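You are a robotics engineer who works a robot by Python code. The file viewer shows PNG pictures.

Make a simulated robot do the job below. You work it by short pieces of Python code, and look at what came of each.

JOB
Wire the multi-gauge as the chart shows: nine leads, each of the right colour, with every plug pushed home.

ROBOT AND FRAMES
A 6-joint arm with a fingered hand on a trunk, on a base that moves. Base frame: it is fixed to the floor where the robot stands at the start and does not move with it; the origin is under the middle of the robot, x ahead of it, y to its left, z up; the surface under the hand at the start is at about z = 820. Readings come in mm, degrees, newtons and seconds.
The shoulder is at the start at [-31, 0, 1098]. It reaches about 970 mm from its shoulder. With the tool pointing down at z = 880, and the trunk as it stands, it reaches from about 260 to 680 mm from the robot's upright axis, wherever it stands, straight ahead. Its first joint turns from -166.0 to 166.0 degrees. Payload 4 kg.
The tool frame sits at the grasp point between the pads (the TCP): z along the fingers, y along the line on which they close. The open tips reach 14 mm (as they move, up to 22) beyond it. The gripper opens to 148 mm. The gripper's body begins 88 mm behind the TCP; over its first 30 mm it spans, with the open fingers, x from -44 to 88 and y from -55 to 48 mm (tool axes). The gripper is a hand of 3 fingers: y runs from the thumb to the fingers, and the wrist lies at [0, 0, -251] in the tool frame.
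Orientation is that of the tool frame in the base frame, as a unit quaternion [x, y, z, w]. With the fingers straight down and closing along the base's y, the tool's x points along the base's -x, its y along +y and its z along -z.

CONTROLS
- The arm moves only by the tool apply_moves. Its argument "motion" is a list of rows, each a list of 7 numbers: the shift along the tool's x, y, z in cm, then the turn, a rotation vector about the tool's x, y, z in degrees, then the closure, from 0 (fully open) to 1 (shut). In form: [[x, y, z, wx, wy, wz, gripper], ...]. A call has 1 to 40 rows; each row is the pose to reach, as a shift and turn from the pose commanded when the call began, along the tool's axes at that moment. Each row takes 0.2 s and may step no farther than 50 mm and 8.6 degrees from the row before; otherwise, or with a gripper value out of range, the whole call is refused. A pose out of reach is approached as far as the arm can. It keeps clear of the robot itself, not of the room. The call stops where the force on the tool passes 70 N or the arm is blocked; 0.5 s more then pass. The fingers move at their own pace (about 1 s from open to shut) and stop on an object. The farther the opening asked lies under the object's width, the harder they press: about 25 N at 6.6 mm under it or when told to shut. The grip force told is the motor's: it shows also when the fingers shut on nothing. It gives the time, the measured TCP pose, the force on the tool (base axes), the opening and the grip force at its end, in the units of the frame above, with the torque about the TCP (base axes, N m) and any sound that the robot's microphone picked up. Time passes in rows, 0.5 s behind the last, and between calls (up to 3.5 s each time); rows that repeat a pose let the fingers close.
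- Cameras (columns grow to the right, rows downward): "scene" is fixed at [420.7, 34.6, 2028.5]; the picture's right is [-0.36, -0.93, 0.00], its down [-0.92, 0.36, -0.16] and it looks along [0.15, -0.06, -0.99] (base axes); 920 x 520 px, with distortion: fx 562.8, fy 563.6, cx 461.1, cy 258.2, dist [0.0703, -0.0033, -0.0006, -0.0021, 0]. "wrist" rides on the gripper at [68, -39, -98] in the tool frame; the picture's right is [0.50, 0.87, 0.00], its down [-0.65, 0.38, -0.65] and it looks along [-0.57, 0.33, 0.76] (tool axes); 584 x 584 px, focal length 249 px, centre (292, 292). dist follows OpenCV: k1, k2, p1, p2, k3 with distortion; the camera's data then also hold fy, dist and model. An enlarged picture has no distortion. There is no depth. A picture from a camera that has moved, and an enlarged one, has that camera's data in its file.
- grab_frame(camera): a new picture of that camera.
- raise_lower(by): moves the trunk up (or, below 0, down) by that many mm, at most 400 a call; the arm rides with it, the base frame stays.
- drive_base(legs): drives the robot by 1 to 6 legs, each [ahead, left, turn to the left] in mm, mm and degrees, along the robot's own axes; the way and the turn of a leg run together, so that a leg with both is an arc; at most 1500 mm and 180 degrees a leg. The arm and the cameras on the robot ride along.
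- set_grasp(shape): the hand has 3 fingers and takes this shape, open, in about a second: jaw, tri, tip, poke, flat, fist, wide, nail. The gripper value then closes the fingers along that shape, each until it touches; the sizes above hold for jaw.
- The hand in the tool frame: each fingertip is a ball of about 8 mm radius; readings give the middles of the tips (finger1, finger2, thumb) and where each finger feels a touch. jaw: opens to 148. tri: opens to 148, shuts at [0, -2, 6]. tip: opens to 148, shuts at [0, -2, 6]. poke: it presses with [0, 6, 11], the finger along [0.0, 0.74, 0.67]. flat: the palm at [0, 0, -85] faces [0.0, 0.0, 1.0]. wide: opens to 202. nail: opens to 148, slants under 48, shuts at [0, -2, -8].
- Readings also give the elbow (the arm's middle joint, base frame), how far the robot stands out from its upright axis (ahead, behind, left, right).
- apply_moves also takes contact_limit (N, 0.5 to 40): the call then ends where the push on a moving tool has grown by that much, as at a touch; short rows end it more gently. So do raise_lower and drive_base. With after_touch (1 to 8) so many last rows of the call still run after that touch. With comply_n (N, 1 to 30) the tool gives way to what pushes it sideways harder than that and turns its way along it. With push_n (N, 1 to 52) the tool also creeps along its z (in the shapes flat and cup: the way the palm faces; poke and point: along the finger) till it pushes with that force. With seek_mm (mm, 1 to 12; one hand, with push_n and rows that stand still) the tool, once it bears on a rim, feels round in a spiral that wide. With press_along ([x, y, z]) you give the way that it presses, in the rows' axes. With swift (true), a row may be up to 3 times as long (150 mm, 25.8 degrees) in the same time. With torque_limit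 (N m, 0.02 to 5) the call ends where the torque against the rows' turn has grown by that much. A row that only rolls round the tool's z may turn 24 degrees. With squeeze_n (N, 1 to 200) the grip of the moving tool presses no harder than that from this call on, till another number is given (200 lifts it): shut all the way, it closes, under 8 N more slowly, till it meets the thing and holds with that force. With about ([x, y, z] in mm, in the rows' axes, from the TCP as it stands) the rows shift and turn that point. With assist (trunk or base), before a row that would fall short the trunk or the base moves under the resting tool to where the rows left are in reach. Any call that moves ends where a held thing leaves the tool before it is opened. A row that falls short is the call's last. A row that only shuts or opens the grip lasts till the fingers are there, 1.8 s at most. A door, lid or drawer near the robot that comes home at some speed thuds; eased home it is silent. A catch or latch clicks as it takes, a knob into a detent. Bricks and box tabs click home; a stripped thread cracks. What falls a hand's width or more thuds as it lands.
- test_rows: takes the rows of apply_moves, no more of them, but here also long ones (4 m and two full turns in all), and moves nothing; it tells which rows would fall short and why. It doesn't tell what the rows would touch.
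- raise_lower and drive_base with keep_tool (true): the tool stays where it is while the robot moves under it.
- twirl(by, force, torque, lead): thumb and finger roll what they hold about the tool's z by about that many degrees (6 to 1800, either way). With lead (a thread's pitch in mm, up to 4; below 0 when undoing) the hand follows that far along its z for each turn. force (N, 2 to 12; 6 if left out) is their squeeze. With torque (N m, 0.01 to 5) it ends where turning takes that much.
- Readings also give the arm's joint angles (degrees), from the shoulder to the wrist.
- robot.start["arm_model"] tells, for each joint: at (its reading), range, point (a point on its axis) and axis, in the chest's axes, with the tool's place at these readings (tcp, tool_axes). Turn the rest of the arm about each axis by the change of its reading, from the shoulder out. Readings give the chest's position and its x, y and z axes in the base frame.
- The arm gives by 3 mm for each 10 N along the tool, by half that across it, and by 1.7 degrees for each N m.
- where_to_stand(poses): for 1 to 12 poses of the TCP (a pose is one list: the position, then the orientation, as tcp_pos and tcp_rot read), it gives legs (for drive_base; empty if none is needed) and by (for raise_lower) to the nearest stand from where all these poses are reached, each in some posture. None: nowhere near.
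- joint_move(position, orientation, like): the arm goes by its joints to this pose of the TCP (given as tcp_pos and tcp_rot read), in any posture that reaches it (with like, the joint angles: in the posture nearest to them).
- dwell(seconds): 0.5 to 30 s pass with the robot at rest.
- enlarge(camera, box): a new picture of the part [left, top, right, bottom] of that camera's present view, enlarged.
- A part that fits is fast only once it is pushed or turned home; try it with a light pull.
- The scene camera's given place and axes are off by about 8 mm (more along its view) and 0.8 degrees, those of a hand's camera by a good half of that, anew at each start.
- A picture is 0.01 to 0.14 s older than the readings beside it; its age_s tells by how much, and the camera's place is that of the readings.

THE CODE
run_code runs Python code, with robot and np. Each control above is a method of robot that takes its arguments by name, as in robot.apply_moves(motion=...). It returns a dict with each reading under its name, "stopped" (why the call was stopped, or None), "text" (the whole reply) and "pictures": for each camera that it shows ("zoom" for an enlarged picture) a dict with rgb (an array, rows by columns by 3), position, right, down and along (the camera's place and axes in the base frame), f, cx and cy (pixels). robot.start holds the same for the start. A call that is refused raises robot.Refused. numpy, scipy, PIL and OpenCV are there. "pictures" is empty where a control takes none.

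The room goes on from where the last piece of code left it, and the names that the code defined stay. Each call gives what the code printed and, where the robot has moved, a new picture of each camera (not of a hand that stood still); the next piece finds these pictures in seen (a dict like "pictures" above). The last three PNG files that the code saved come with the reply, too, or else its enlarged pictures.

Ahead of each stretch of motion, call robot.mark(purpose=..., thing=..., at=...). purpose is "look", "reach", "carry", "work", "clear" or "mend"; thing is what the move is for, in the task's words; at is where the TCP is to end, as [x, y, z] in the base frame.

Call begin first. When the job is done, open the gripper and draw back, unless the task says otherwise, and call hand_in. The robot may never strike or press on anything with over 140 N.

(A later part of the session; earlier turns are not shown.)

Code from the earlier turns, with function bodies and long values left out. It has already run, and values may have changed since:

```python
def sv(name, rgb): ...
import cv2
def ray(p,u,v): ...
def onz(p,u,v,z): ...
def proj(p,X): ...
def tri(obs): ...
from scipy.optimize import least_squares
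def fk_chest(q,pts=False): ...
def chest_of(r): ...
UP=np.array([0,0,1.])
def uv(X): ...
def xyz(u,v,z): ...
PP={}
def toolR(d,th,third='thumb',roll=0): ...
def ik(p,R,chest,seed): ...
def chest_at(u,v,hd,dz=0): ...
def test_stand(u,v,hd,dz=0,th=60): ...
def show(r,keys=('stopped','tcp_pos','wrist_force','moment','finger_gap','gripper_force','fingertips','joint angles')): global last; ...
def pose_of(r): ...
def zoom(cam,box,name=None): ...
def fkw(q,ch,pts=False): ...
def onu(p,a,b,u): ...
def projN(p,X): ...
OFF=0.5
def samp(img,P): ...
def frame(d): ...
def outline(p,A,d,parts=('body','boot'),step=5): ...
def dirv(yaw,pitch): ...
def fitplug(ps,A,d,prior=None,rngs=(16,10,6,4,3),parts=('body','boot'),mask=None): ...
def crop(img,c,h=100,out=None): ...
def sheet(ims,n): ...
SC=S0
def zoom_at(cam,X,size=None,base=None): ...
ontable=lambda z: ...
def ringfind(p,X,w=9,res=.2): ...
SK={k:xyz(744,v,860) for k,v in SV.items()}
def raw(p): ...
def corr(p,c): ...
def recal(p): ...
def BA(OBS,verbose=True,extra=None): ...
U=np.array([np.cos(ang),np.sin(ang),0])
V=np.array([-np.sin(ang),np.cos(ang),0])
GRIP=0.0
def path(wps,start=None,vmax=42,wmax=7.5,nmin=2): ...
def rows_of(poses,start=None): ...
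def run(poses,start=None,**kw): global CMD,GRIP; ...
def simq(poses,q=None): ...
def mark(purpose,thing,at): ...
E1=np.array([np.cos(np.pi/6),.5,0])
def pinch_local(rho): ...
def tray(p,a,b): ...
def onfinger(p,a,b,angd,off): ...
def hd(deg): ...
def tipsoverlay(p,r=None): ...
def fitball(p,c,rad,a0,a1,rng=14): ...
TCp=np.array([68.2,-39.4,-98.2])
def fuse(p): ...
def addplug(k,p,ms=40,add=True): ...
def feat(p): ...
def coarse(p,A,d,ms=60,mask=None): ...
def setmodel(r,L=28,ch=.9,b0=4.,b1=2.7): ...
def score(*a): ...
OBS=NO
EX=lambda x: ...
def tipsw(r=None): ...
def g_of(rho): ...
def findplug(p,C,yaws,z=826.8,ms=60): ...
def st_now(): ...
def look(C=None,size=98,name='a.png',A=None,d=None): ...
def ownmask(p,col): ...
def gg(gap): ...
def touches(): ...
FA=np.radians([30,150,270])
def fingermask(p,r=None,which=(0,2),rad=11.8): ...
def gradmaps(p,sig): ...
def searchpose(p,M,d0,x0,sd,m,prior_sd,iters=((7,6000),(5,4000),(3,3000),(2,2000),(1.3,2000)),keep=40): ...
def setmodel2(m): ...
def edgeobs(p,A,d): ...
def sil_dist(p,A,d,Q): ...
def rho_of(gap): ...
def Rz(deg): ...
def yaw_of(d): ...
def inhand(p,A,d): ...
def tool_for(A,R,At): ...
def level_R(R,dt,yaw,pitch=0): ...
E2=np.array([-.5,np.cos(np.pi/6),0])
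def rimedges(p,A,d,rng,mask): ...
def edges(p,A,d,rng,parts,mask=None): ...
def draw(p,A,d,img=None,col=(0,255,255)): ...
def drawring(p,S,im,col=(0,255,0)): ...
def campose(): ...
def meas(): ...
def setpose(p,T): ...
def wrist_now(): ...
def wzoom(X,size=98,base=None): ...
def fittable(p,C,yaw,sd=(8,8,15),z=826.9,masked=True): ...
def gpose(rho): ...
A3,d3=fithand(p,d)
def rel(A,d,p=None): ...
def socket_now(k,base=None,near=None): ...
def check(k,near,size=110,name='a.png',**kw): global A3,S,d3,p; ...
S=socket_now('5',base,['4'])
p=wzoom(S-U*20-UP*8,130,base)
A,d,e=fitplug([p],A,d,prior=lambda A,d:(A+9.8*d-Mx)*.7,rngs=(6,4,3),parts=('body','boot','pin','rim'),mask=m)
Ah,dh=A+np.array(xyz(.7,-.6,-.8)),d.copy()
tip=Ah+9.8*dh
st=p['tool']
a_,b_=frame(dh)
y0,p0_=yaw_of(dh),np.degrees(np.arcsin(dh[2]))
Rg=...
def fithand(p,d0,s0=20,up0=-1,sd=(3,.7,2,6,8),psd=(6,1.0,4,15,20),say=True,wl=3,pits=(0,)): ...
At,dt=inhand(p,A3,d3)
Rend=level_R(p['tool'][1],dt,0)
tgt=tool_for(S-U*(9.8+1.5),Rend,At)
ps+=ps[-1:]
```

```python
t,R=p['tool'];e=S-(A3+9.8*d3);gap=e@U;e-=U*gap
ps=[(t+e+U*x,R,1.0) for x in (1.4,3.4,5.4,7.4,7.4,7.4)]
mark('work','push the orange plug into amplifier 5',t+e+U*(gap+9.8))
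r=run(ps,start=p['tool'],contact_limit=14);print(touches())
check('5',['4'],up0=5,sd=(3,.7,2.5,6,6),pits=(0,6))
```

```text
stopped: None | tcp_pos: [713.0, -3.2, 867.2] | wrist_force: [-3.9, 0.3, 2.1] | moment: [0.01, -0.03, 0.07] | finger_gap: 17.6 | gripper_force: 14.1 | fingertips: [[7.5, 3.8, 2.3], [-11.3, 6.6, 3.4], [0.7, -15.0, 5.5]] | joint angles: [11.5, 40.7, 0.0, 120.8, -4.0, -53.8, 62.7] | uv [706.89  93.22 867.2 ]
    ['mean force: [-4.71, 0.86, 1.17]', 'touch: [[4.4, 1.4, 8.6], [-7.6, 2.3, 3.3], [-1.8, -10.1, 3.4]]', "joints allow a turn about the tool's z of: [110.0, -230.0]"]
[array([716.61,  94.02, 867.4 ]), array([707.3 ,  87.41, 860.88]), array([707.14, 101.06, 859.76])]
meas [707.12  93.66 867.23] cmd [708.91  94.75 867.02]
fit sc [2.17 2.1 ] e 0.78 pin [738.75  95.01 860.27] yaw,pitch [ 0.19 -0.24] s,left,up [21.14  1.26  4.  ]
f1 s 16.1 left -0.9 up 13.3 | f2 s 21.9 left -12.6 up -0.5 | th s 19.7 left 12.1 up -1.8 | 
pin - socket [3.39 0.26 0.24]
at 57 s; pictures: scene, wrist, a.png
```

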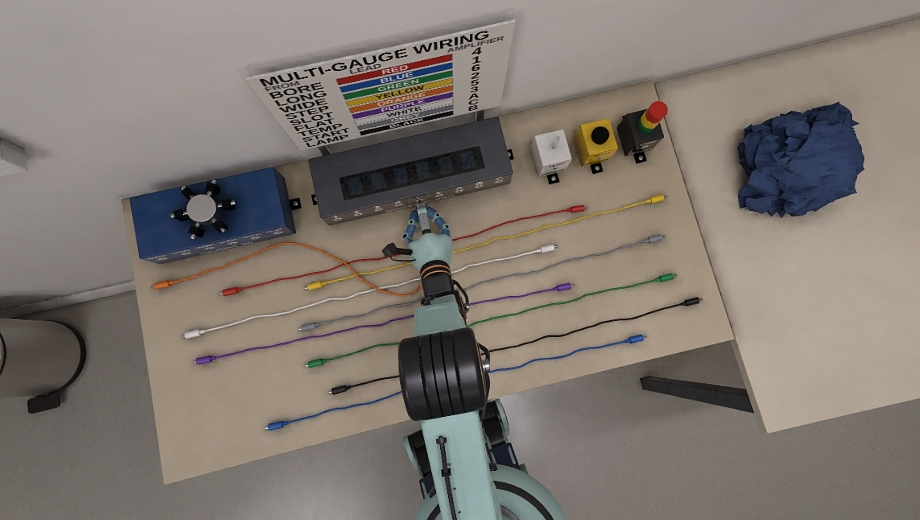

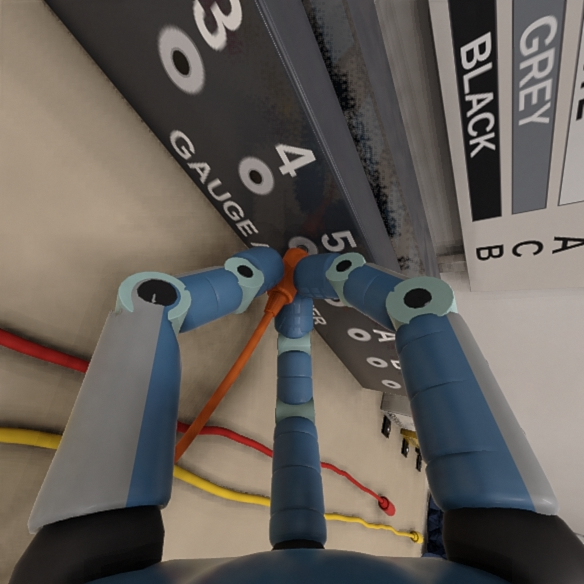

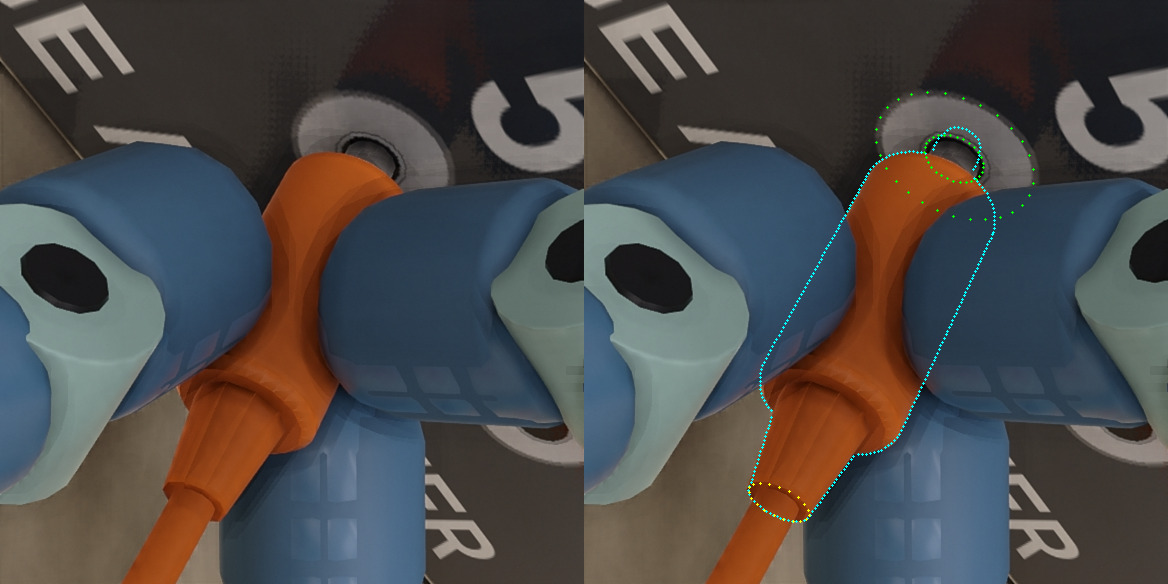

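```python
t,R=CMD
ps=[(t+U*x,R,1.0) for x in (2,4,4,4)]
r=run(ps,start=CMD,contact_limit=14);print(touches())
check('5',['4'],up0=4,sd=(3,.7,2.5,6,6),pits=(0,))
```

```text
stopped: None | tcp_pos: [715.3, -2.9, 868.8] | wrist_force: [-8.0, 0.8, 1.8] | moment: [0.03, 0.03, 0.0] | finger_gap: 17.7 | gripper_force: 13.9 | fingertips: [[5.4, 3.9, 1.4], [-12.0, 5.3, 4.4], [0.7, -15.0, 5.5]] | joint angles: [11.4, 40.6, 0.0, 120.5, -3.9, -53.2, 62.7] | uv [709.12  93.83 868.8 ]
    ['mean force: [-7.62, 1.19, 1.49]', 'touch: [[4.3, 0.3, 7.8], [-8.1, 1.4, 3.9], [-1.2, -11.0, 3.8]]', "joints allow a turn about the tool's z of: [110.0, -230.0]"]
[array([717.86,  95.6 , 868.76]), array([709.7 ,  88.57, 861.4 ]), array([709.71, 102.76, 861.26])]
meas [708.95  94.24 867.21] cmd [712.91  94.75 867.02]
fit sc [2.06] e 0.78 pin [740.38  95.36 859.82] yaw,pitch [-0.29 -0.64] s,left,up [20.76  1.28  4.58]
f1 s 17.5 left -2.0 up 12.4 | f2 s 21.2 left -11.9 up -1.9 | th s 19.7 left 12.0 up -1.6 | 
pin - socket [5.02 0.14 0.27]
at 58 s; pictures: scene, wrist, a.png
```

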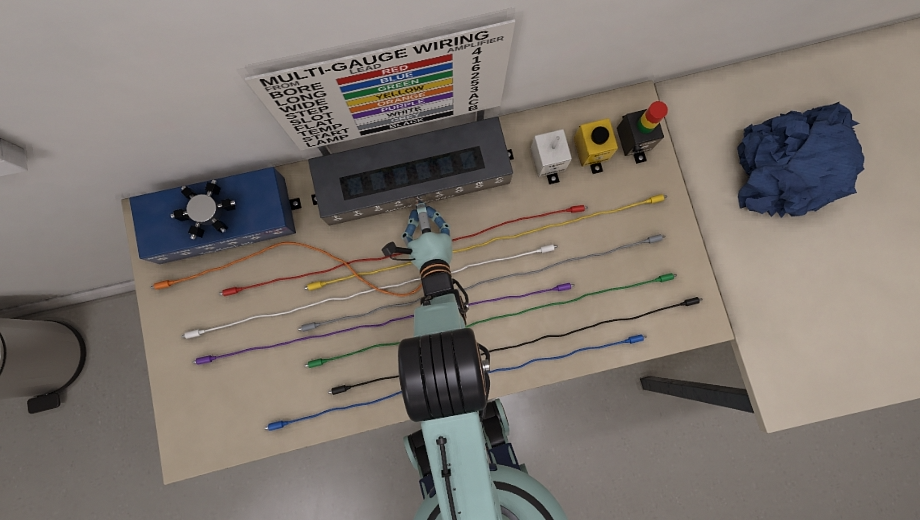

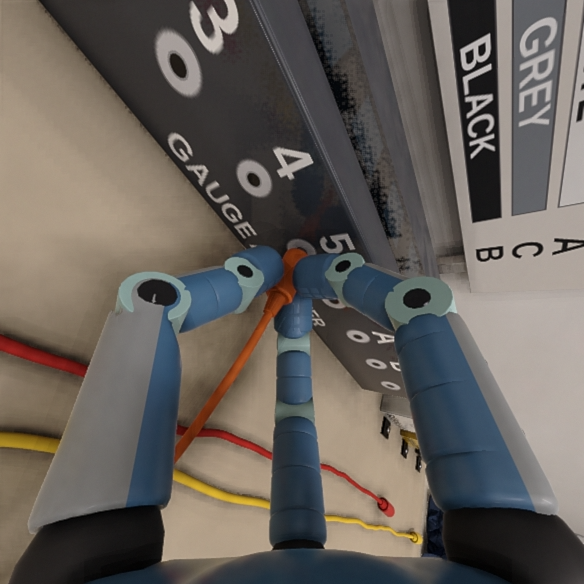

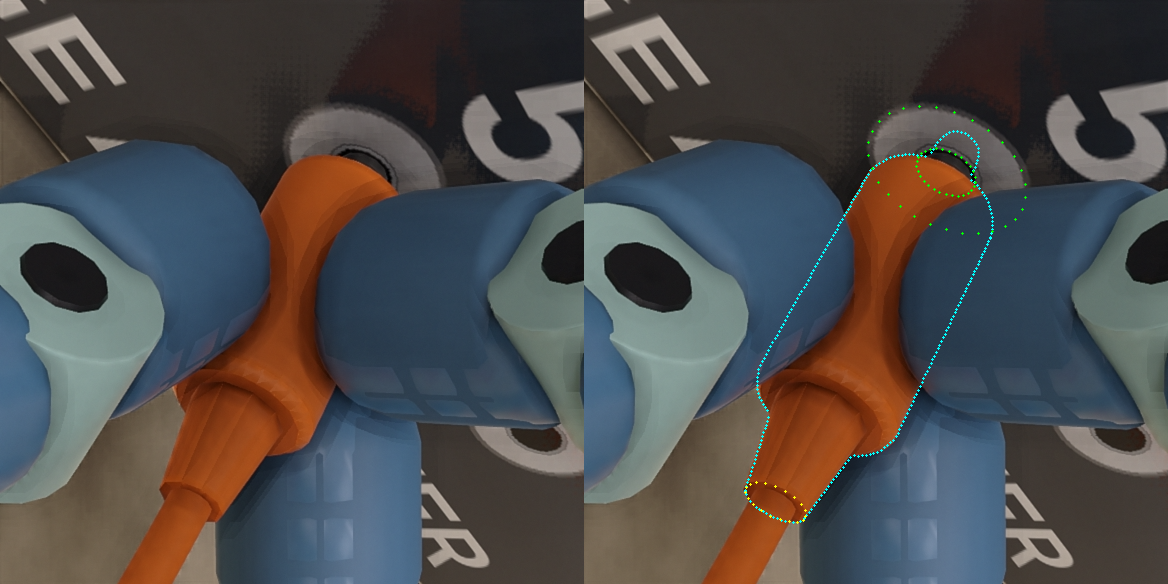

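```python
t,R=CMD
ps=[(t+U*x,R,1.0) for x in (1.5,3,4.5,4.5,4.5)]
r=run(ps,start=CMD,contact_limit=14,squeeze_n=20);print(touches())
check('5',['4'],up0=4,sd=(3,.7,2.5,6,6),pits=(0,))
```

```text
stopped: None | tcp_pos: [718.6, -3.2, 867.1] | wrist_force: [-8.7, 1.7, 4.3] | moment: [-0.02, -0.08, 0.07] | finger_gap: 17.8 | gripper_force: 20.1 | fingertips: [[5.4, 3.9, 1.4], [-10.7, 4.6, 3.4], [-0.4, -14.8, 3.7]] | joint angles: [11.4, 41.0, 0.0, 119.6, -4.0, -52.9, 62.8] | uv [712.43  93.98 867.1 ]
    ['mean force: [-8.87, 1.59, 3.6]', 'touch: [[4.5, 1.0, 8.7], [-8.6, 2.0, 4.6], [-2.4, -11.2, 4.0]]', "joints allow a turn about the tool's z of: [110.0, -230.0]", 'heard: snap']
[array([722.21,  95.18, 867.15]), array([713.56,  87.93, 859.28]), array([712.75, 102.48, 858.44])]
meas [712.96  94.55 866.3 ] cmd [717.41  94.75 867.02]
fit sc [2.14] e 0.72 pin [743.95  95.72 859.15] yaw,pitch [-0.12 -0.17] s,left,up [21.6   1.21  3.97]
f1 s 17.0 left -2.0 up 12.4 | f2 s 21.4 left -10.6 up -0.7 | th s 21.1 left 11.4 up -1.5 | 
pin - socket [8.59 0.14 0.34]
at 60 s; pictures: scene, wrist, a.png
```

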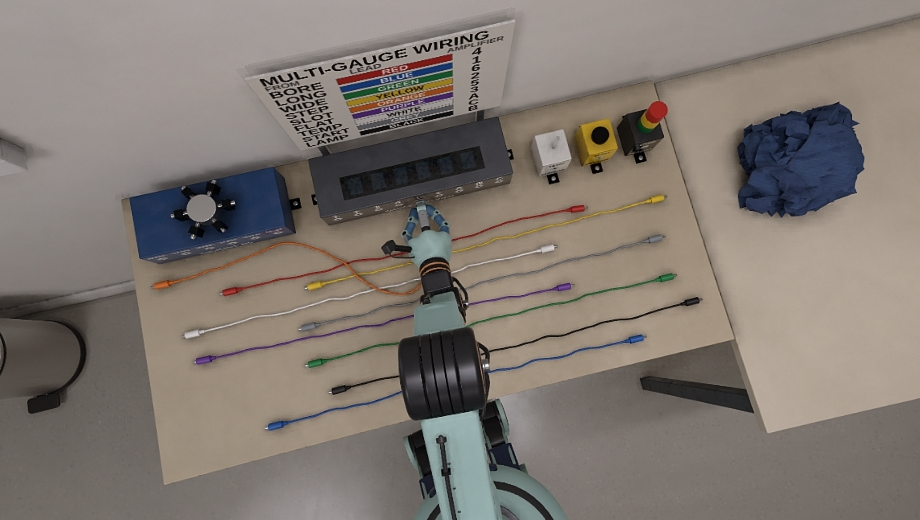

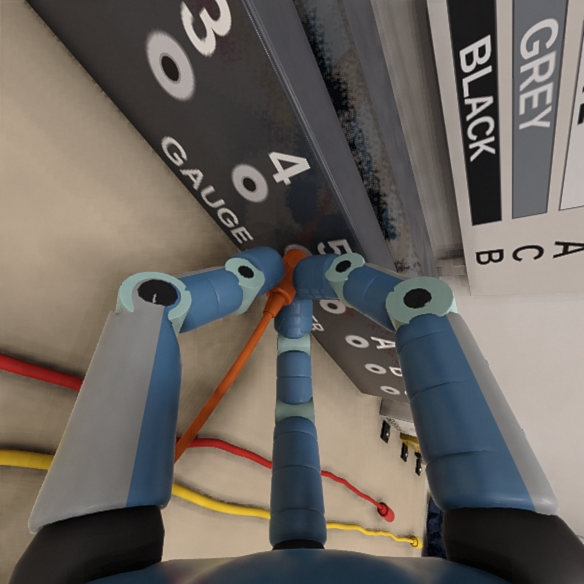

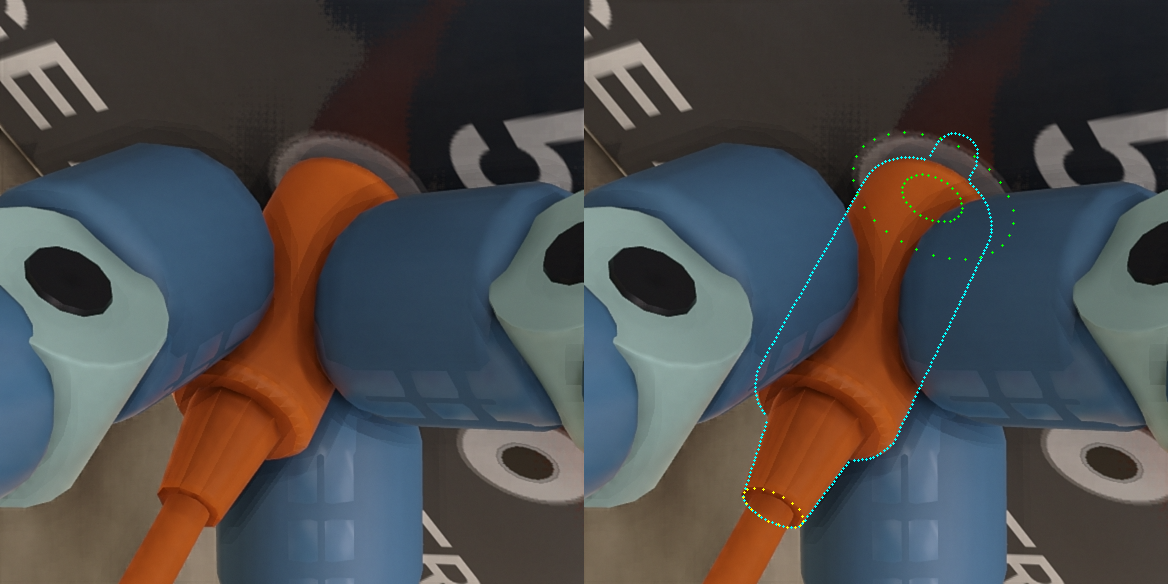

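```python
t,R=CMD
ps=[(t-U*x,R,1.0) for x in (3,6,7,7,7)]
mark('work','light pull on the orange plug in amplifier 5',t-U*7)
r=run(ps,start=CMD);print(touches())
check('5',['4'],up0=4,sd=(3,.7,2.5,6,6),pits=(0,))
```

```text
stopped: None | tcp_pos: [718.0, -3.3, 868.4] | wrist_force: [2.3, -2.0, 2.0] | moment: [-0.03, -0.09, -0.02] | finger_gap: 16.8 | gripper_force: 19.6 | fingertips: [[6.6, 4.1, 2.8], [-10.8, 6.8, 4.0], [1.0, -14.4, 4.1]] | joint angles: [11.3, 40.9, 0.0, 120.2, -3.7, -53.6, 62.6] | uv [711.85  93.8  868.4 ]
    ['mean force: [3.35, -1.29, 1.36]', 'touch: [[4.0, 1.4, 8.9], [-7.8, 2.7, 4.4], [-2.5, -9.8, 4.3]]', "joints allow a turn about the tool's z of: [110.0, -230.0]"]
[array([721.69,  94.41, 868.19]), array([713.29,  87.54, 861.6 ]), array([712.71, 101.03, 860.17])]
meas [712.11  93.95 867.28] cmd [710.41  94.75 867.02]
fit sc [2.15] e 0.6 pin [744.31  94.53 859.94] yaw,pitch [-0.35 -1.89] s,left,up [21.68  0.78  3.87]
f1 s 16.9 left -1.1 up 12.2 | f2 s 21.6 left -12.1 up -0.8 | th s 21.4 left 12.2 up -1.2 | 
pin - socket [ 8.95  0.07 -0.08]
at 61 s; pictures: scene, wrist, a.png
```

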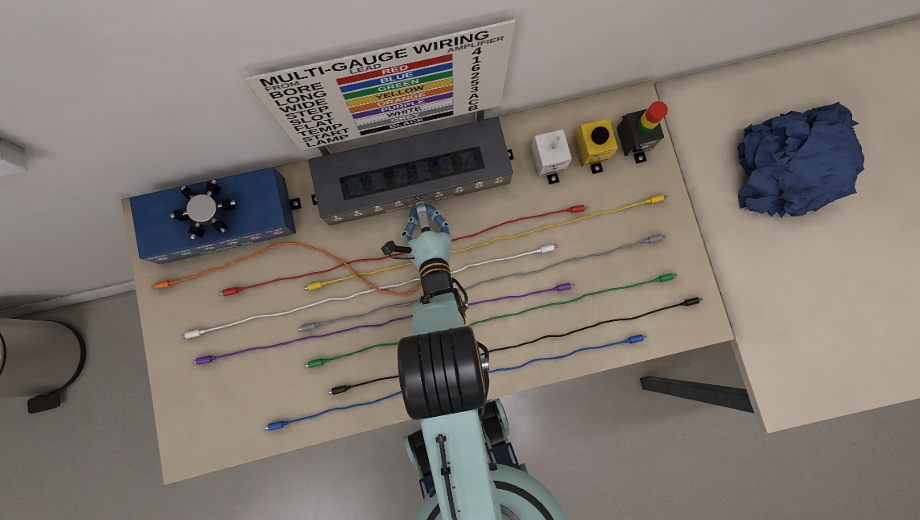

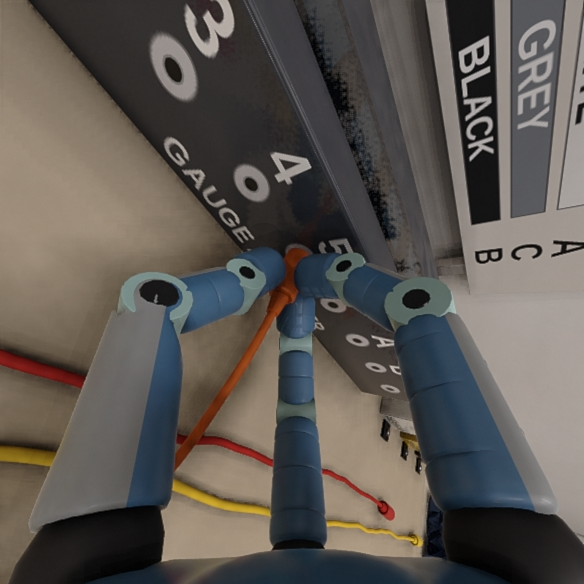

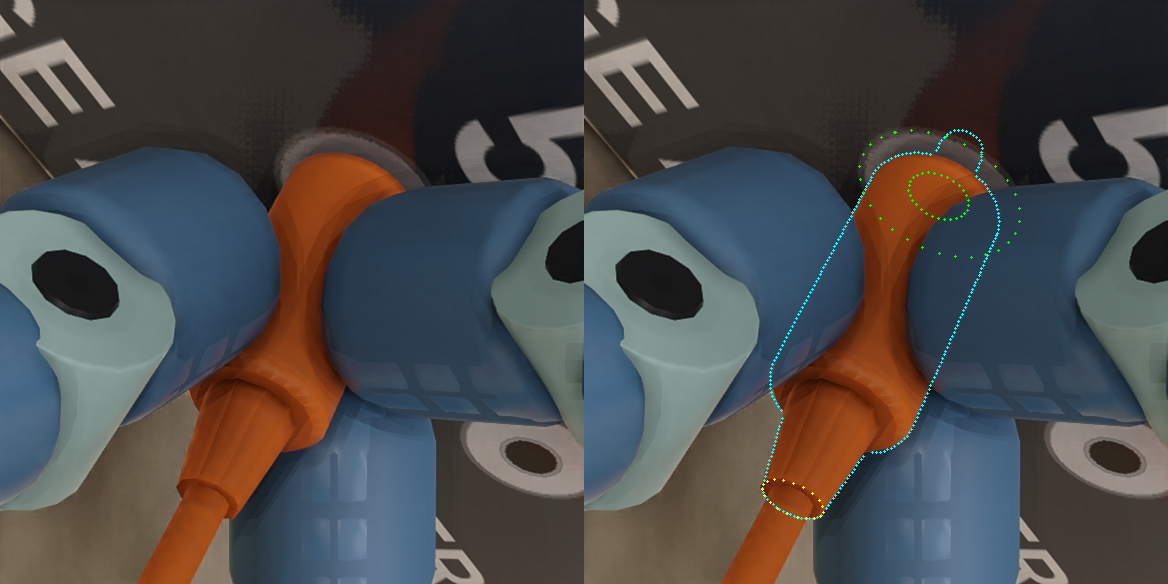

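```python
x=BA(OBS,extra=EX);
for o in OBS: recal(o[1])
recal(SC)
for n in ['1','4','5','C','BORE','FLAT','TEMP']: print(n,uv(SK[n]),end='; ')
def szoom(X,size=154): return feat(recal(zoom_at('scene',X,size)))
def ortho(u0,u1,v0,v1,res=.5,z=823,size=None,grid=50):
    """top view of the table, boxes at the top, +v to the left"""
    us=np.arange(u1,u0,-res);vs=np.arange(v1,v0,-res);out=np.zeros((len(us),len(vs),3),np.float32)
    size=size or int(min(460,max(154,res*420)));step=size*2.15*.42;W=np.zeros(out.shape[:2])-1e9
    G=us[:,None,None]*U+vs[None,:,None]*V+z*UP
    for uc in np.linspace(u0,u1,2*int(np.ceil((u1-u0)/step))+1)[1::2]:
        for vc in np.linspace(v0,v1,2*int(np.ceil((v1-v0)/(step*1.7)))+1)[1::2]:
            q=recal(zoom_at('scene',xyz(uc,vc,z),size));P=projN(q,G.reshape(-1,3)).reshape(len(us),len(vs),2).astype(np.float32)
            h,w=q['rgb'].shape[:2];m=np.minimum(np.minimum(P[...,0],w-P[...,0]),np.minimum(P[...,1],h-P[...,1]))
            I=cv2.remap(q['rgb'],P[...,0]-OFF,P[...,1]-OFF,cv2.INTER_LINEAR);k=(m>W)&(m>0);out[k]=I[k];W=np.maximum(W,m)
    im=np.clip(out*1.15,0,255).astype(np.uint8)
    o={'im':im,'u1':u1,'v1':v1,'res':res}
    for u in range(int(np.ceil(u0/grid))*grid,int(u1),grid):
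        y=int((u1-u)/res);cv2.putText(im,str(u),(2,y+4),0,.4,(0,0,0),1)
        for v in range(int(np.ceil(v0/grid))*grid,int(v1),grid): cv2.drawMarker(im,(int((v1-v)/res),y),(60,60,60),0,5,1)
    for v in range(int(np.ceil(v0/grid))*grid,int(v1),grid): cv2.putText(im,str(v),(int((v1-v)/res)-14,im.shape[0]-4),0,.4,(0,0,0),1)
    return o
def opx(o,X): return (int((o['v1']-X@V)/o['res']),int((o['u1']-X@U)/o['res']))
def handpts(t,R,rho=18):
    "spheres (centre, radius) that stand for the hand"
    out=[]
    for a in FA:
        e=np.array([np.cos(a),np.sin(a),0]);K=[e*rho+[0,0,6],e*(rho*.68+26)+[0,0,-14],e*(rho*.37+46)+[0,0,-46],e*36+[0,0,-95],e*34+[0,0,-130]];rr=[9,9,10,12,14]
        for i in range(4):
            for w in np.linspace(0,1,5,endpoint=False): out.append((t+R@(K[i]*(1-w)+K[i+1]*w),rr[i]*(1-w)+rr[i+1]*w))
    out+=[(t+R@np.array([0,0,z]),r_) for z,r_ in ((-118,36),(-150,36),(-190,36),(-251,55))]+[(t+R@TCp,17)]
    return out
def footprint(o,t,R,rho=18):
    for c,r_ in handpts(t,R,rho):
        h=c[2]-r_-820
        if h<45: cv2.circle(o['im'],opx(o,c),int((r_*.7)/o['res']),(255,0,0) if h<5 else (255,160,0) if h<15 else (255,255,255),1)
o=ortho(300,760,-490,730,res=.9);sv('map.png',o['im'])
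```

```text
wrist [-2.24 -2.66  7.11  0.19  0.21  0.18] [0.43 0.62 0.8  0.08 0.07 0.09]
scene [ 1.19  3.47 -0.96  0.06  0.42 -0.16] [3.19 3.91 2.35 0.18 0.16 0.11]
z [826.62 859.76] [0.72 0.77] rms 0.1840738158084461
bad []
1 [735.06 271.06 859.76]; 4 [735.48 138.91 859.76]; 5 [735.57  94.91 859.76]; C [736.06 -81.18 859.76]; BORE [733.94 632.82 859.76]; FLAT [734.68 397.62 859.76]; TEMP [ 736.32 -205.06  859.76];
at 61 s; pictures: map.png
```

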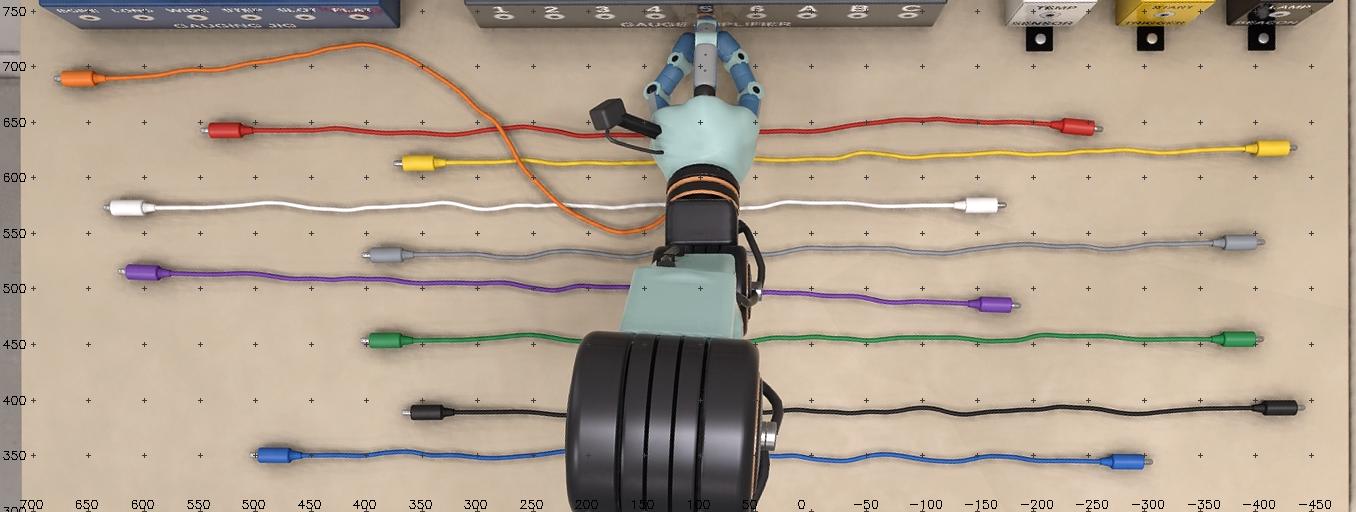

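```python
def locate(u,v,yaw,sd=(4,4,6),name=None):
    "plug on the table from the scene camera; (u,v) is a guess of its body's middle"
    q=szoom(xyz(u,v,827));A,d=fittable(q,xyz(u,v,827),yaw,sd,masked=False)
    if name: sv(name,crop(draw(q,A,d),projN(q,A-14*d)[0],110,440))
    return A,d
def cable_at(q,X,yaw,half=13,w=11,mask=None,z=822,dbg=None):
    "centre line of the cable lying near X along yaw"
    d=hd(yaw);a=np.cross(UP,d);ss=np.linspace(-half,half,14);ts=np.arange(-w,w+.01,.2);X=np.r_[X[:2],z]
    G=X+ss[:,None,None]*d+ts[None,:,None]*a;P=projN(q,G.reshape(-1,3)).reshape(len(ss),len(ts),2)
    F=samp(feat(q)['ft'],P);F=F*[1,1,.8];D=np.linalg.norm(F-np.median(F.reshape(-1,3),0),axis=2)
    D=np.minimum(D,np.percentile(D,90))
    k=np.ones(21);C=np.array([np.convolve(r_,k,'same') for r_ in D]);c=ts[C.argmax(1)]
    ok=np.ones(len(ss),bool) if mask is None else mask(P[np.arange(len(ss)),C.argmax(1)])
    s=least_squares(lambda x:(x[0]+x[1]*ss-c)[ok],[np.median(c[ok]),0],loss='soft_l1',f_scale=.3)
    Y=X+a*s.x[0];dd=d+a*s.x[1];dd/=np.linalg.norm(dd)
    print('cable',uv(Y),'yaw',round(yaw_of(dd),1),'rms',round(np.sqrt(np.mean(s.fun**2)),2),'n',ok.sum());return Y,dd
def release_rows(start=None):
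    t,R=start or CMD;d=U
    return [(t+d*1.5,R,gg(21)),(t-d*1,R,gg(27)),(t-d*5+UP*5,R,gg(29))]
def leave_and_go(wps,vmax=40,wmax=7):
    global GRIP
    t,R=CMD;rel_=release_rows();g0=GRIP;GRIP=gg(29)
    ps=path([(t-U*18+UP*28,R,gg(29))]+wps,start=rel_[-1][:2],vmax=vmax,wmax=wmax);GRIP=g0
    return rel_+ps
def minclear(ps,rho=22):
    "least clearance of the hand to the boxes' faces and tops along a path"
    m=1e9
    for t,R,g in ps:
        for c,r_ in handpts(t,R,rho_of(148*(1-g)) if g<.9 else 12):
            u,v,z=uv(c);top=897 if -160<v<310 else 945 if v>=310 else 1000
            m=min(m,np.hypot(max(0,735-u),max(0,z-top))-r_)
    return round(m,1)
A,d=locate(645,-239,-90,name='a.png');PP['redR']=(A,d)
Y,dy=cable_at(szoom(xyz(623,-265,822)),xyz(623,-265,822),-90)
TH=57
Rg=toolR(d,TH,'f1');Pp=A-20.5*d;Pp[2]=828.8
pre=gpose(22)+UP*16-d*5
ps=leave_and_go([(xyz(655,-60,905),toolR(hd(-50),58,'f1'),gg(28)),(pre-d*25+UP*22,Rg,gg(28)),(pre,Rg,gg(28))])
print(len(ps),minclear(ps[3:]),simq(ps)[:,-2:].max(0))
```

```text
plug front [ 644.65 -249.36  826.9 ] yaw -94.6 sc 2.56 e 0.82
cable [ 625.2 -265.   822. ] yaw -87.1 rms 0.14 n 14
20 -1.5 [9.64 0.  ]
at 61 s; pictures: a.png
```

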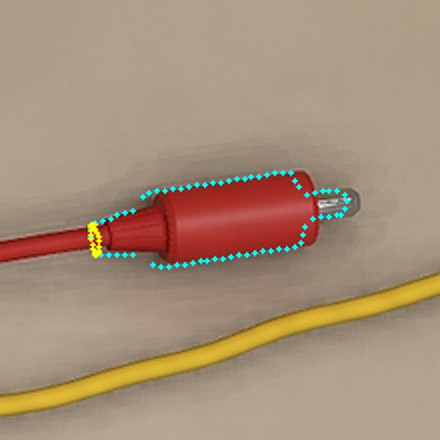

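```python
def edgescore(p,A,d,m,sig=1.2):
    gx,gy=gradmaps(p,sig);O=outline(p,A,d,('body','boot','pin'),2);a,b=frame(d);P=projN(p,A-O[:,:1]*d+O[:,1:2]*a+O[:,2:3]*b)
    g=np.linalg.norm(samp(gx,P)*O[:,3:4]+samp(gy,P)*O[:,4:5],axis=1);return np.where(m(P),np.sqrt(np.minimum(g,14)),1.3).mean()
def fittable(p,C,yaw,sd=(8,8,15),z=826.8,masked=True):
    m=fingermask(p,which=(0,1,2)) if masked else (lambda P:np.ones(len(P),bool))
    M=np.r_[C[:2],z];sc_=p['f']/((M-p['position'])@p['along'])
    its=((7,6000),(5,4000),(3,3000),(2,2000),(1.3,2000)) if sc_>6 else ((4,6000),(2.5,5000),(1.8,4000),(1.2,3000))
    A,d,x,sc=searchpose(p,M,hd(yaw),(14,0,0,0,0),(sd[0],sd[1],1e-3,sd[2],1e-3),m,np.array([30,30,1,60,1]),iters=its)
    best=[]
    for ds in ((0,) if sc_>6 else (-3,-1.5,0,1.5,3)):
        A1,d1,e=fitplug([p],A+ds*d,d,prior=ontable(z),rngs=(6,4,3),parts=('body','boot','pin')+(('rim',) if sc_>6 else ()),mask=m);best.append((edgescore(p,A1,d1,m),e,A1,d1))
    sc,e,A,d=max(best,key=lambda b:b[0])
    print('plug front',uv(A),'yaw',round(yaw_of(d),1),'sc',round(sc,2),'e',round(e,2));return A,d
A,d=locate(645,-239,-90,name='a.png');PP['redR']=(A,d)
Rg=toolR(d,TH,'f1');Pp=A-20.5*d;Pp[2]=828.8
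pre=gpose(22)+UP*16-d*5
ps=leave_and_go([(xyz(655,-60,905),toolR(hd(-50),58,'f1'),gg(28)),(pre-d*25+UP*22,Rg,gg(28)),(pre,Rg,gg(28))])
print([minclear([a]) for a in ps])
```

```text
plug front [ 644.21 -252.02  826.8 ] yaw -95.5 sc 3.28 e 0.61
[np.float64(0.5), np.float64(1.6), np.float64(5.2), np.float64(16.0), np.float64(37.5), np.float64(44.3), np.float64(49.0), np.float64(52.8), np.float64(55.4), np.float64(56.0), np.float64(56.6), np.float64(56.6), np.float64(53.2), np.float64(49.5), np.float64(42.1), np.float64(34.8), np.float64(28.3), np.float64(23.9), np.float64(-3.4), np.float64(-2.4)]
at 61 s; pictures: a.png
```

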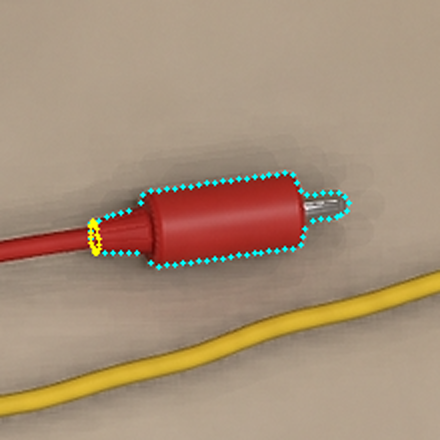

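```python
BOX=[(735,880,-110,301,897),(734,865,370,662,897),(750,865,455,585,950),(736,800,-239,-171,897),(736,800,-339,-271,897),(736,800,-439,-371,897),(760,778,-214,-196,965),(748,788,-325,-285,915),(748,788,-425,-385,1010),(865,890,-130,310,1240)]
def minclear(ps):
    m=1e9
    for t,R,g in ps:
        H=handpts(t,R,rho_of(148*(1-g)) if g<.9 else 12);C=np.array([uv(c) for c,_ in H]);rr=np.array([r_ for _,r_ in H])
        for u0,u1,v0,v1,top in BOX:
            D=np.c_[np.maximum(0,np.maximum(u0-C[:,0],C[:,0]-u1)),np.maximum(0,np.maximum(v0-C[:,1],C[:,1]-v1)),np.maximum(0,C[:,2]-top)]
            m=min(m,(np.linalg.norm(D,axis=1)-rr).min())
    return round(float(m),1)
print(minclear(ps[3:]))
mark('clear','orange plug in amplifier 5',ps[3][0])
r=run(ps[:4],start=CMD,squeeze_n=1.5)
mark('reach','red lead, right plug',gpose(16))
r=run(ps[4:],start=CMD)
base=wrist_now();print('meas',uv(base['tool'][0]),'cmd',uv(CMD[0]))
p=wzoom(A-14*d,110,base);A2,d2=fittable(p,A-14*d,yaw_of(d),(2,2,4));sv('a.png',draw(p,A2,d2,tipsoverlay(p)))
```

```text
16.0
stopped: None | tcp_pos: [702.6, -0.8, 891.1] | wrist_force: [1.3, -0.3, -0.4] | moment: [0.0, 0.01, 0.01] | finger_gap: 29.1 | gripper_force: 0.0 | fingertips: [[18.2, 12.1, 6.1], [-19.0, 11.1, 6.4], [-0.4, -23.1, 5.7]] | joint angles: [11.5, 36.4, 0.0, 124.1, -4.1, -52.8, 62.8] | uv [696.26  94.2  891.1 ]
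    ["joints allow a turn about the tool's z of: [110.0, -230.0]"]
stopped: None | tcp_pos: [609.8, -314.7, 857.1] | wrist_force: [0.3, -0.6, 0.2] | moment: [0.03, 0.01, 0.05] | finger_gap: 28.8 | gripper_force: 0.0 | fingertips: [[18.8, 11.8, 5.4], [-19.0, 11.1, 6.4], [-0.1, -21.7, 6.0]] | joint angles: [21.5, 55.3, 0.0, 75.7, 110.7, -58.2, 10.9] | uv [ 646.75 -229.37  857.1 ]
    ["joints allow a turn about the tool's z of: [160.0, -180.0]"]
meas [ 646.77 -229.53  856.42] cmd [ 646.58 -227.59  857.29]
plug front [ 644.29 -250.97  826.84] yaw -95.7 sc 2.54 e 0.56
at 66 s; pictures: scene, wrist, a.png
```

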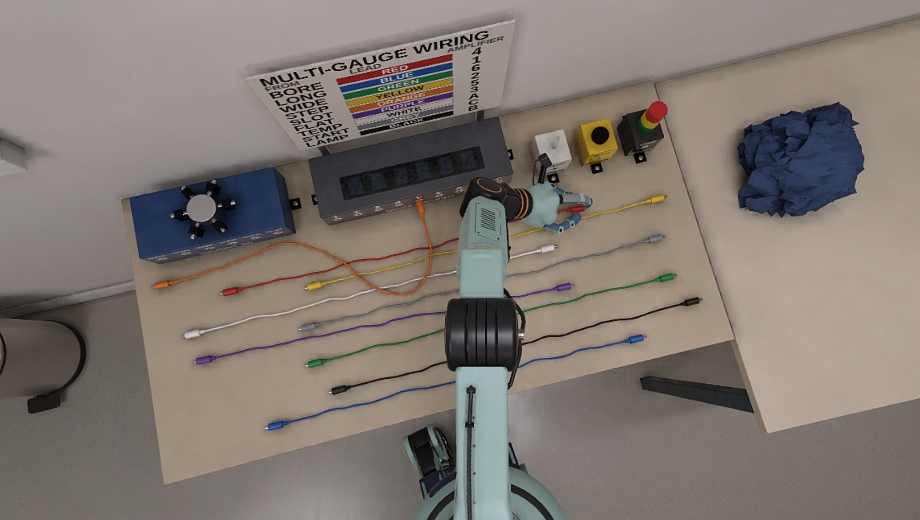

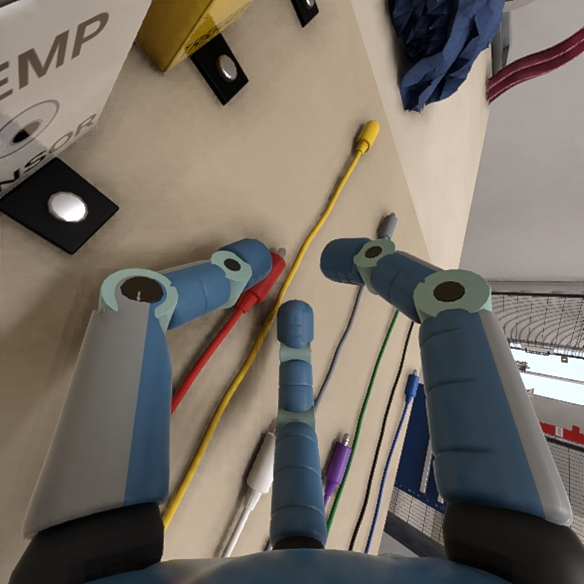

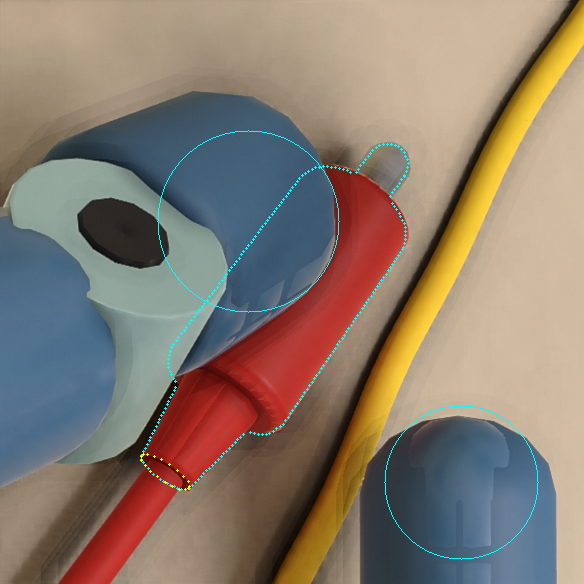

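```python
A,d=A2,d2;st=base['tool']
Rg=toolR(d,TH,'f1');Pp=A-21*d;Pp[2]=828.8
Yq,dyq=cable_at(szoom(xyz(625,-268,822)),xyz(625,-268,822),-88)
ps=[(gpose(22)+UP*z-d*x,Rg,gg(28)) for z,x in ((9,2),(3,.5),(.5,0))]
ps+=[(gpose(rho_of(g)),Rg,gg(g)) for g in (24,20,16.5)];g0=ps[-1][0]
ps+=[(g0,Rg,gg(13))]*2+[(g0+UP*z,Rg,gg(13)) for z in (2,5.5,8)]
r=run(ps,start=st,squeeze_n=1.5);print(touches())
base=wrist_now();print('meas',uv(base['tool'][0]),'cmd',uv(CMD[0]))
p=wzoom(base['tool'][0]+base['tool'][1]@np.array([-3,-2,10.]),110,base);A3,d3=fithand(p,d);rel(A3,d3,p);sv('a.png',draw(p,A3,d3))
```

```text
cable [ 625.34 -267.99  822.  ] yaw -86.6 rms 0.1 n 14
stopped: None | tcp_pos: [608.4, -310.5, 847.9] | wrist_force: [1.0, -0.4, -0.5] | moment: [-0.01, -0.03, 0.01] | finger_gap: 16.0 | gripper_force: 1.7 | fingertips: [[11.9, 7.4, 4.7], [-12.9, 7.9, 4.9], [0.4, -14.9, 5.5]] | joint angles: [21.1, 56.4, 0.0, 75.5, 109.9, -58.6, 12.9] | uv [ 644.79 -225.4   847.9 ]
    ['touch: [-, [-11.7, 2.4, 7.5], [-5.0, -10.3, 7.8]]', "joints allow a turn about the tool's z of: [160.0, -180.0]"]
[None, array([ 636.83, -226.06,  836.28]), array([ 651.11, -227.51,  835.75])]
meas [ 645.76 -226.43  847.37] cmd [ 646.44 -229.47  846.88]
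fit sc [2.44] e 0.79 pin [ 641.75 -259.87  834.88] yaw,pitch [-96.03  -0.54] s,left,up [24.02 -0.56 -0.52]
f1 s 12.5 left -0.0 up 21.5 | f2 s 23.7 left -12.8 up 3.3 | th s 23.2 left 13.6 up 3.3 |
at 73 s; pictures: scene, wrist, a.png
```

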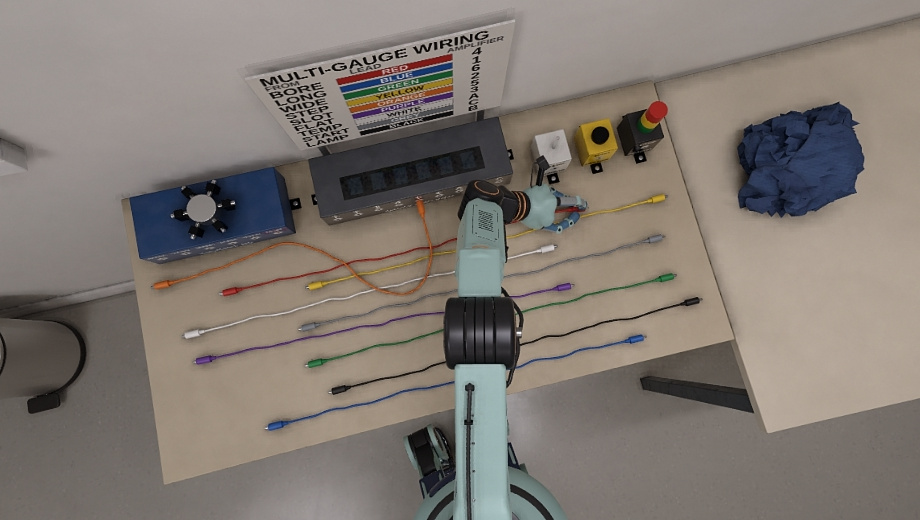

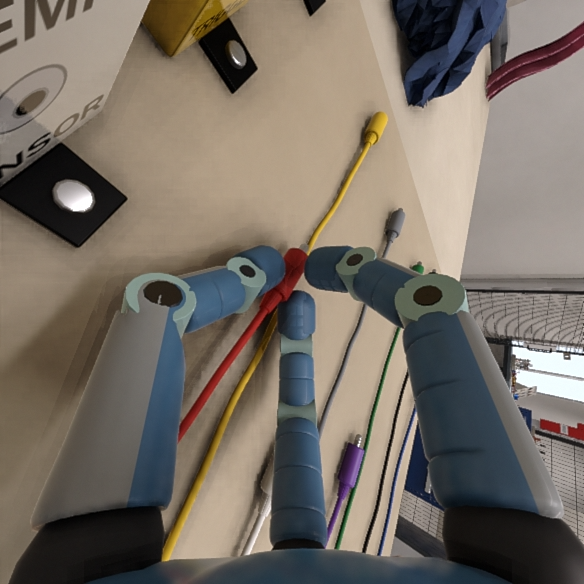

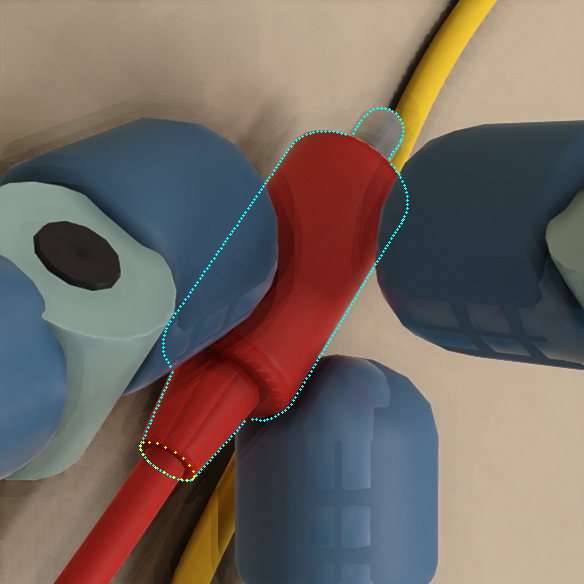

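```python
Yq,dyq=cable_at(szoom(xyz(625,-268,822)),xyz(625,-268,822),-88)
qw=wzoom(xyz(626,-290,822),140,base);Yw,dyw=cable_at(qw,xyz(626,-292,822),-88,half=10)
Y2,_=cable_at(szoom(xyz(625,-268,822)),xyz(626,-292,822),-88,half=10)
st=base['tool']
Rp=toolR(hd(-90),TH,'f1');Yp=Yq-dyq*6
def ppose(P,R,z,rho=15.3): 
    Q=P.copy();Q[2]=z;return Q-R@(-E1*rho/2+[0,0,5.2])
mark('carry','red lead: rest the plug on the yellow cable for a deeper grip',ppose(Yp,Rp,828.5))
ps=path([(ppose(Yp,Rp,838.5),Rp,GRIP)],start=st,vmax=14,wmax=3)
ps+=[(ppose(Yp,Rp,z),Rp,GRIP) for z in (835,832,829.5,827.5,826.5,826.5)]
r=run(ps,start=st,squeeze_n=1.5);print(touches())
base=wrist_now();print('meas',uv(base['tool'][0]),'cmd',uv(CMD[0]))
p=wzoom(base['tool'][0]+base['tool'][1]@np.array([-3,-2,10.]),110,base);A3,d3=fithand(p,hd(-90),s0=23,up0=1.5,sd=(3,.7,2.5,6,8));rel(A3,d3,p);sv('a.png',np.hstack([p['rgb'],draw(p,A3,d3)]))
```

```text
cable [ 628.05 -267.89  822.  ] yaw -88.6 rms 0.09 n 14
cable [ 627.58 -291.94  822.  ] yaw -97.6 rms 0.13 n 14
cable [ 627.5  -291.95  822.  ] yaw -96.7 rms 0.12 n 14
stopped: None | tcp_pos: [586.3, -345.5, 838.4] | wrist_force: [-0.2, 0.1, 4.6] | moment: [-0.02, -0.01, -0.01] | finger_gap: 16.0 | gripper_force: 1.7 | fingertips: [[11.9, 7.4, 4.7], [-12.0, 8.3, 5.9], [-0.1, -13.9, 4.7]] | joint angles: [25.3, 54.7, 0.0, 82.4, 100.5, -50.8, 16.6] | uv [ 627.63 -263.06  838.4 ]
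    ['touch: [-, [-11.2, 3.1, 5.5], [-3.6, -8.3, 3.9]]', "joints allow a turn about the tool's z of: [150.0, -190.0]"]
[None, array([ 619.32, -263.15,  828.59]), array([ 633.  , -262.38,  830.17])]
meas [ 627.61 -262.91  837.58] cmd [ 627.9  -261.7   835.75]
fit sc [2.27] e 0.76 pin [ 627.4  -294.86  827.9 ] yaw,pitch [-92.02  -3.36] s,left,up [21.83  0.94  3.44]
f1 s 11.6 left -1.0 up 17.6 | f2 s 20.2 left -14.1 up -0.5 | th s 22.4 left 11.0 up -0.7 |
at 76 s; pictures: scene, wrist, a.png
```

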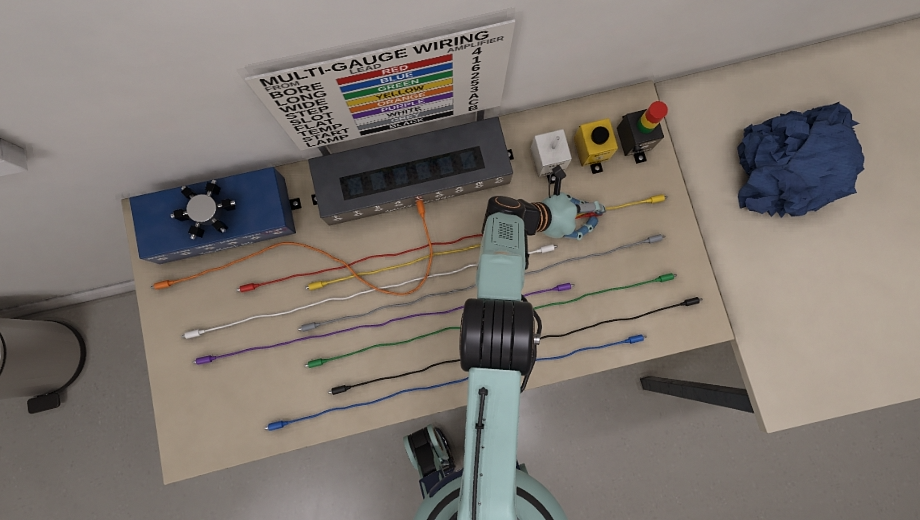

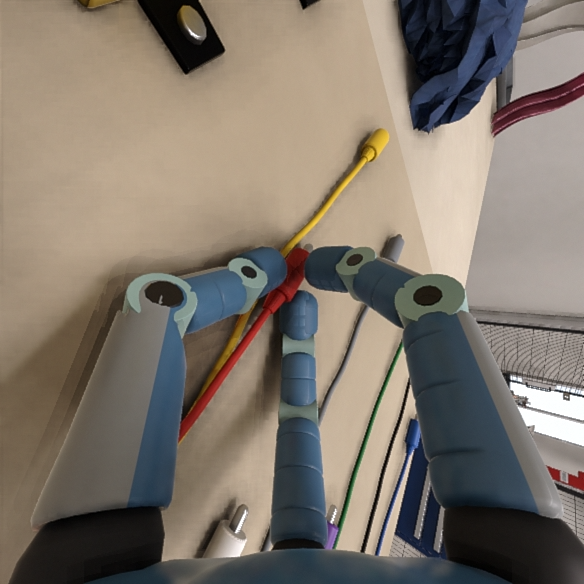

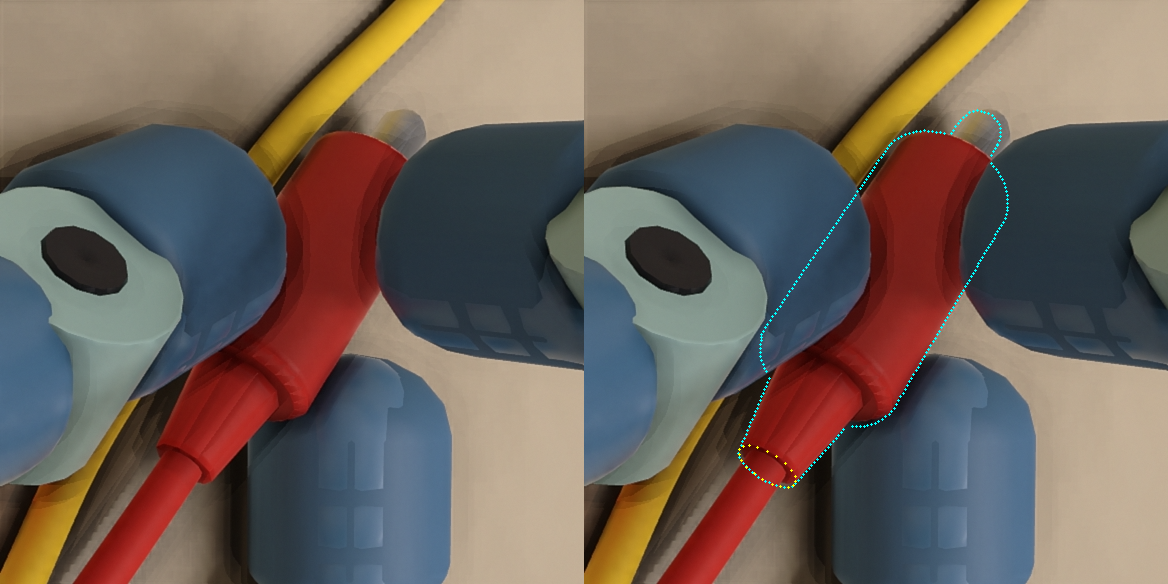

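```python
t,R=CMD
ps=[(t,R,1.0)]*7+[(t+UP*z,R,1.0) for z in (3,7,11,13,13)]
r=run(ps,start=CMD,squeeze_n=12);print(touches())
def handlook(d0,name='a.png',**kw):
    global p,A3,d3,base
    base=wrist_now();print('meas',uv(base['tool'][0]),'cmd',uv(CMD[0]))
    p=wzoom(base['tool'][0]+base['tool'][1]@np.array([-3,-2,10.]),110,base);A3,d3=fithand(p,d0,**kw);rel(A3,d3,p);sv(name,np.hstack([p['rgb'],draw(p,A3,d3)]))
handlook(hd(-91),s0=22,up0=3,sd=(3,.7,2.5,6,8))
```

```text
stopped: stopped in row 12: the held thing left the tool; the commanded pose is now the measured one | tcp_pos: [587.0, -344.7, 847.0] | wrist_force: [-0.7, -0.2, 2.0] | moment: [0.0, 0.03, -0.01] | finger_gap: 0.0 | gripper_force: 5.0 | fingertips: [[6.1, 4.3, 7.5], [-6.7, 5.5, 6.5], [0.4, -7.3, 6.9]] | joint angles: [25.3, 53.6, 0.0, 82.9, 101.0, -50.9, 15.8] | uv [ 628.21 -262.17  847.  ]
    ['touch: [-, [-4.0, 1.5, 11.2], -]', "joints allow a turn about the tool's z of: [150.0, -180.0]", 'stopped in row 12: the held thing left the tool; the commanded pose is now the measured one']
[None, array([ 624.85, -270.04,  838.61]), None]
meas [ 628.31 -262.51  846.73] cmd [ 627.9  -261.7   848.75]
fit sc [1.54] e 0.63 pin [ 631.13 -295.1   829.52] yaw,pitch [-84.61  -1.48] s,left,up [19.91  0.08 -7.31]
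f1 s 13.2 left -1.4 up 18.7 | f2 s 20.2 left -8.2 up 10.3 | th s 18.6 left 6.3 up 9.9 |
at 79 s; pictures: scene, wrist, a.png
```

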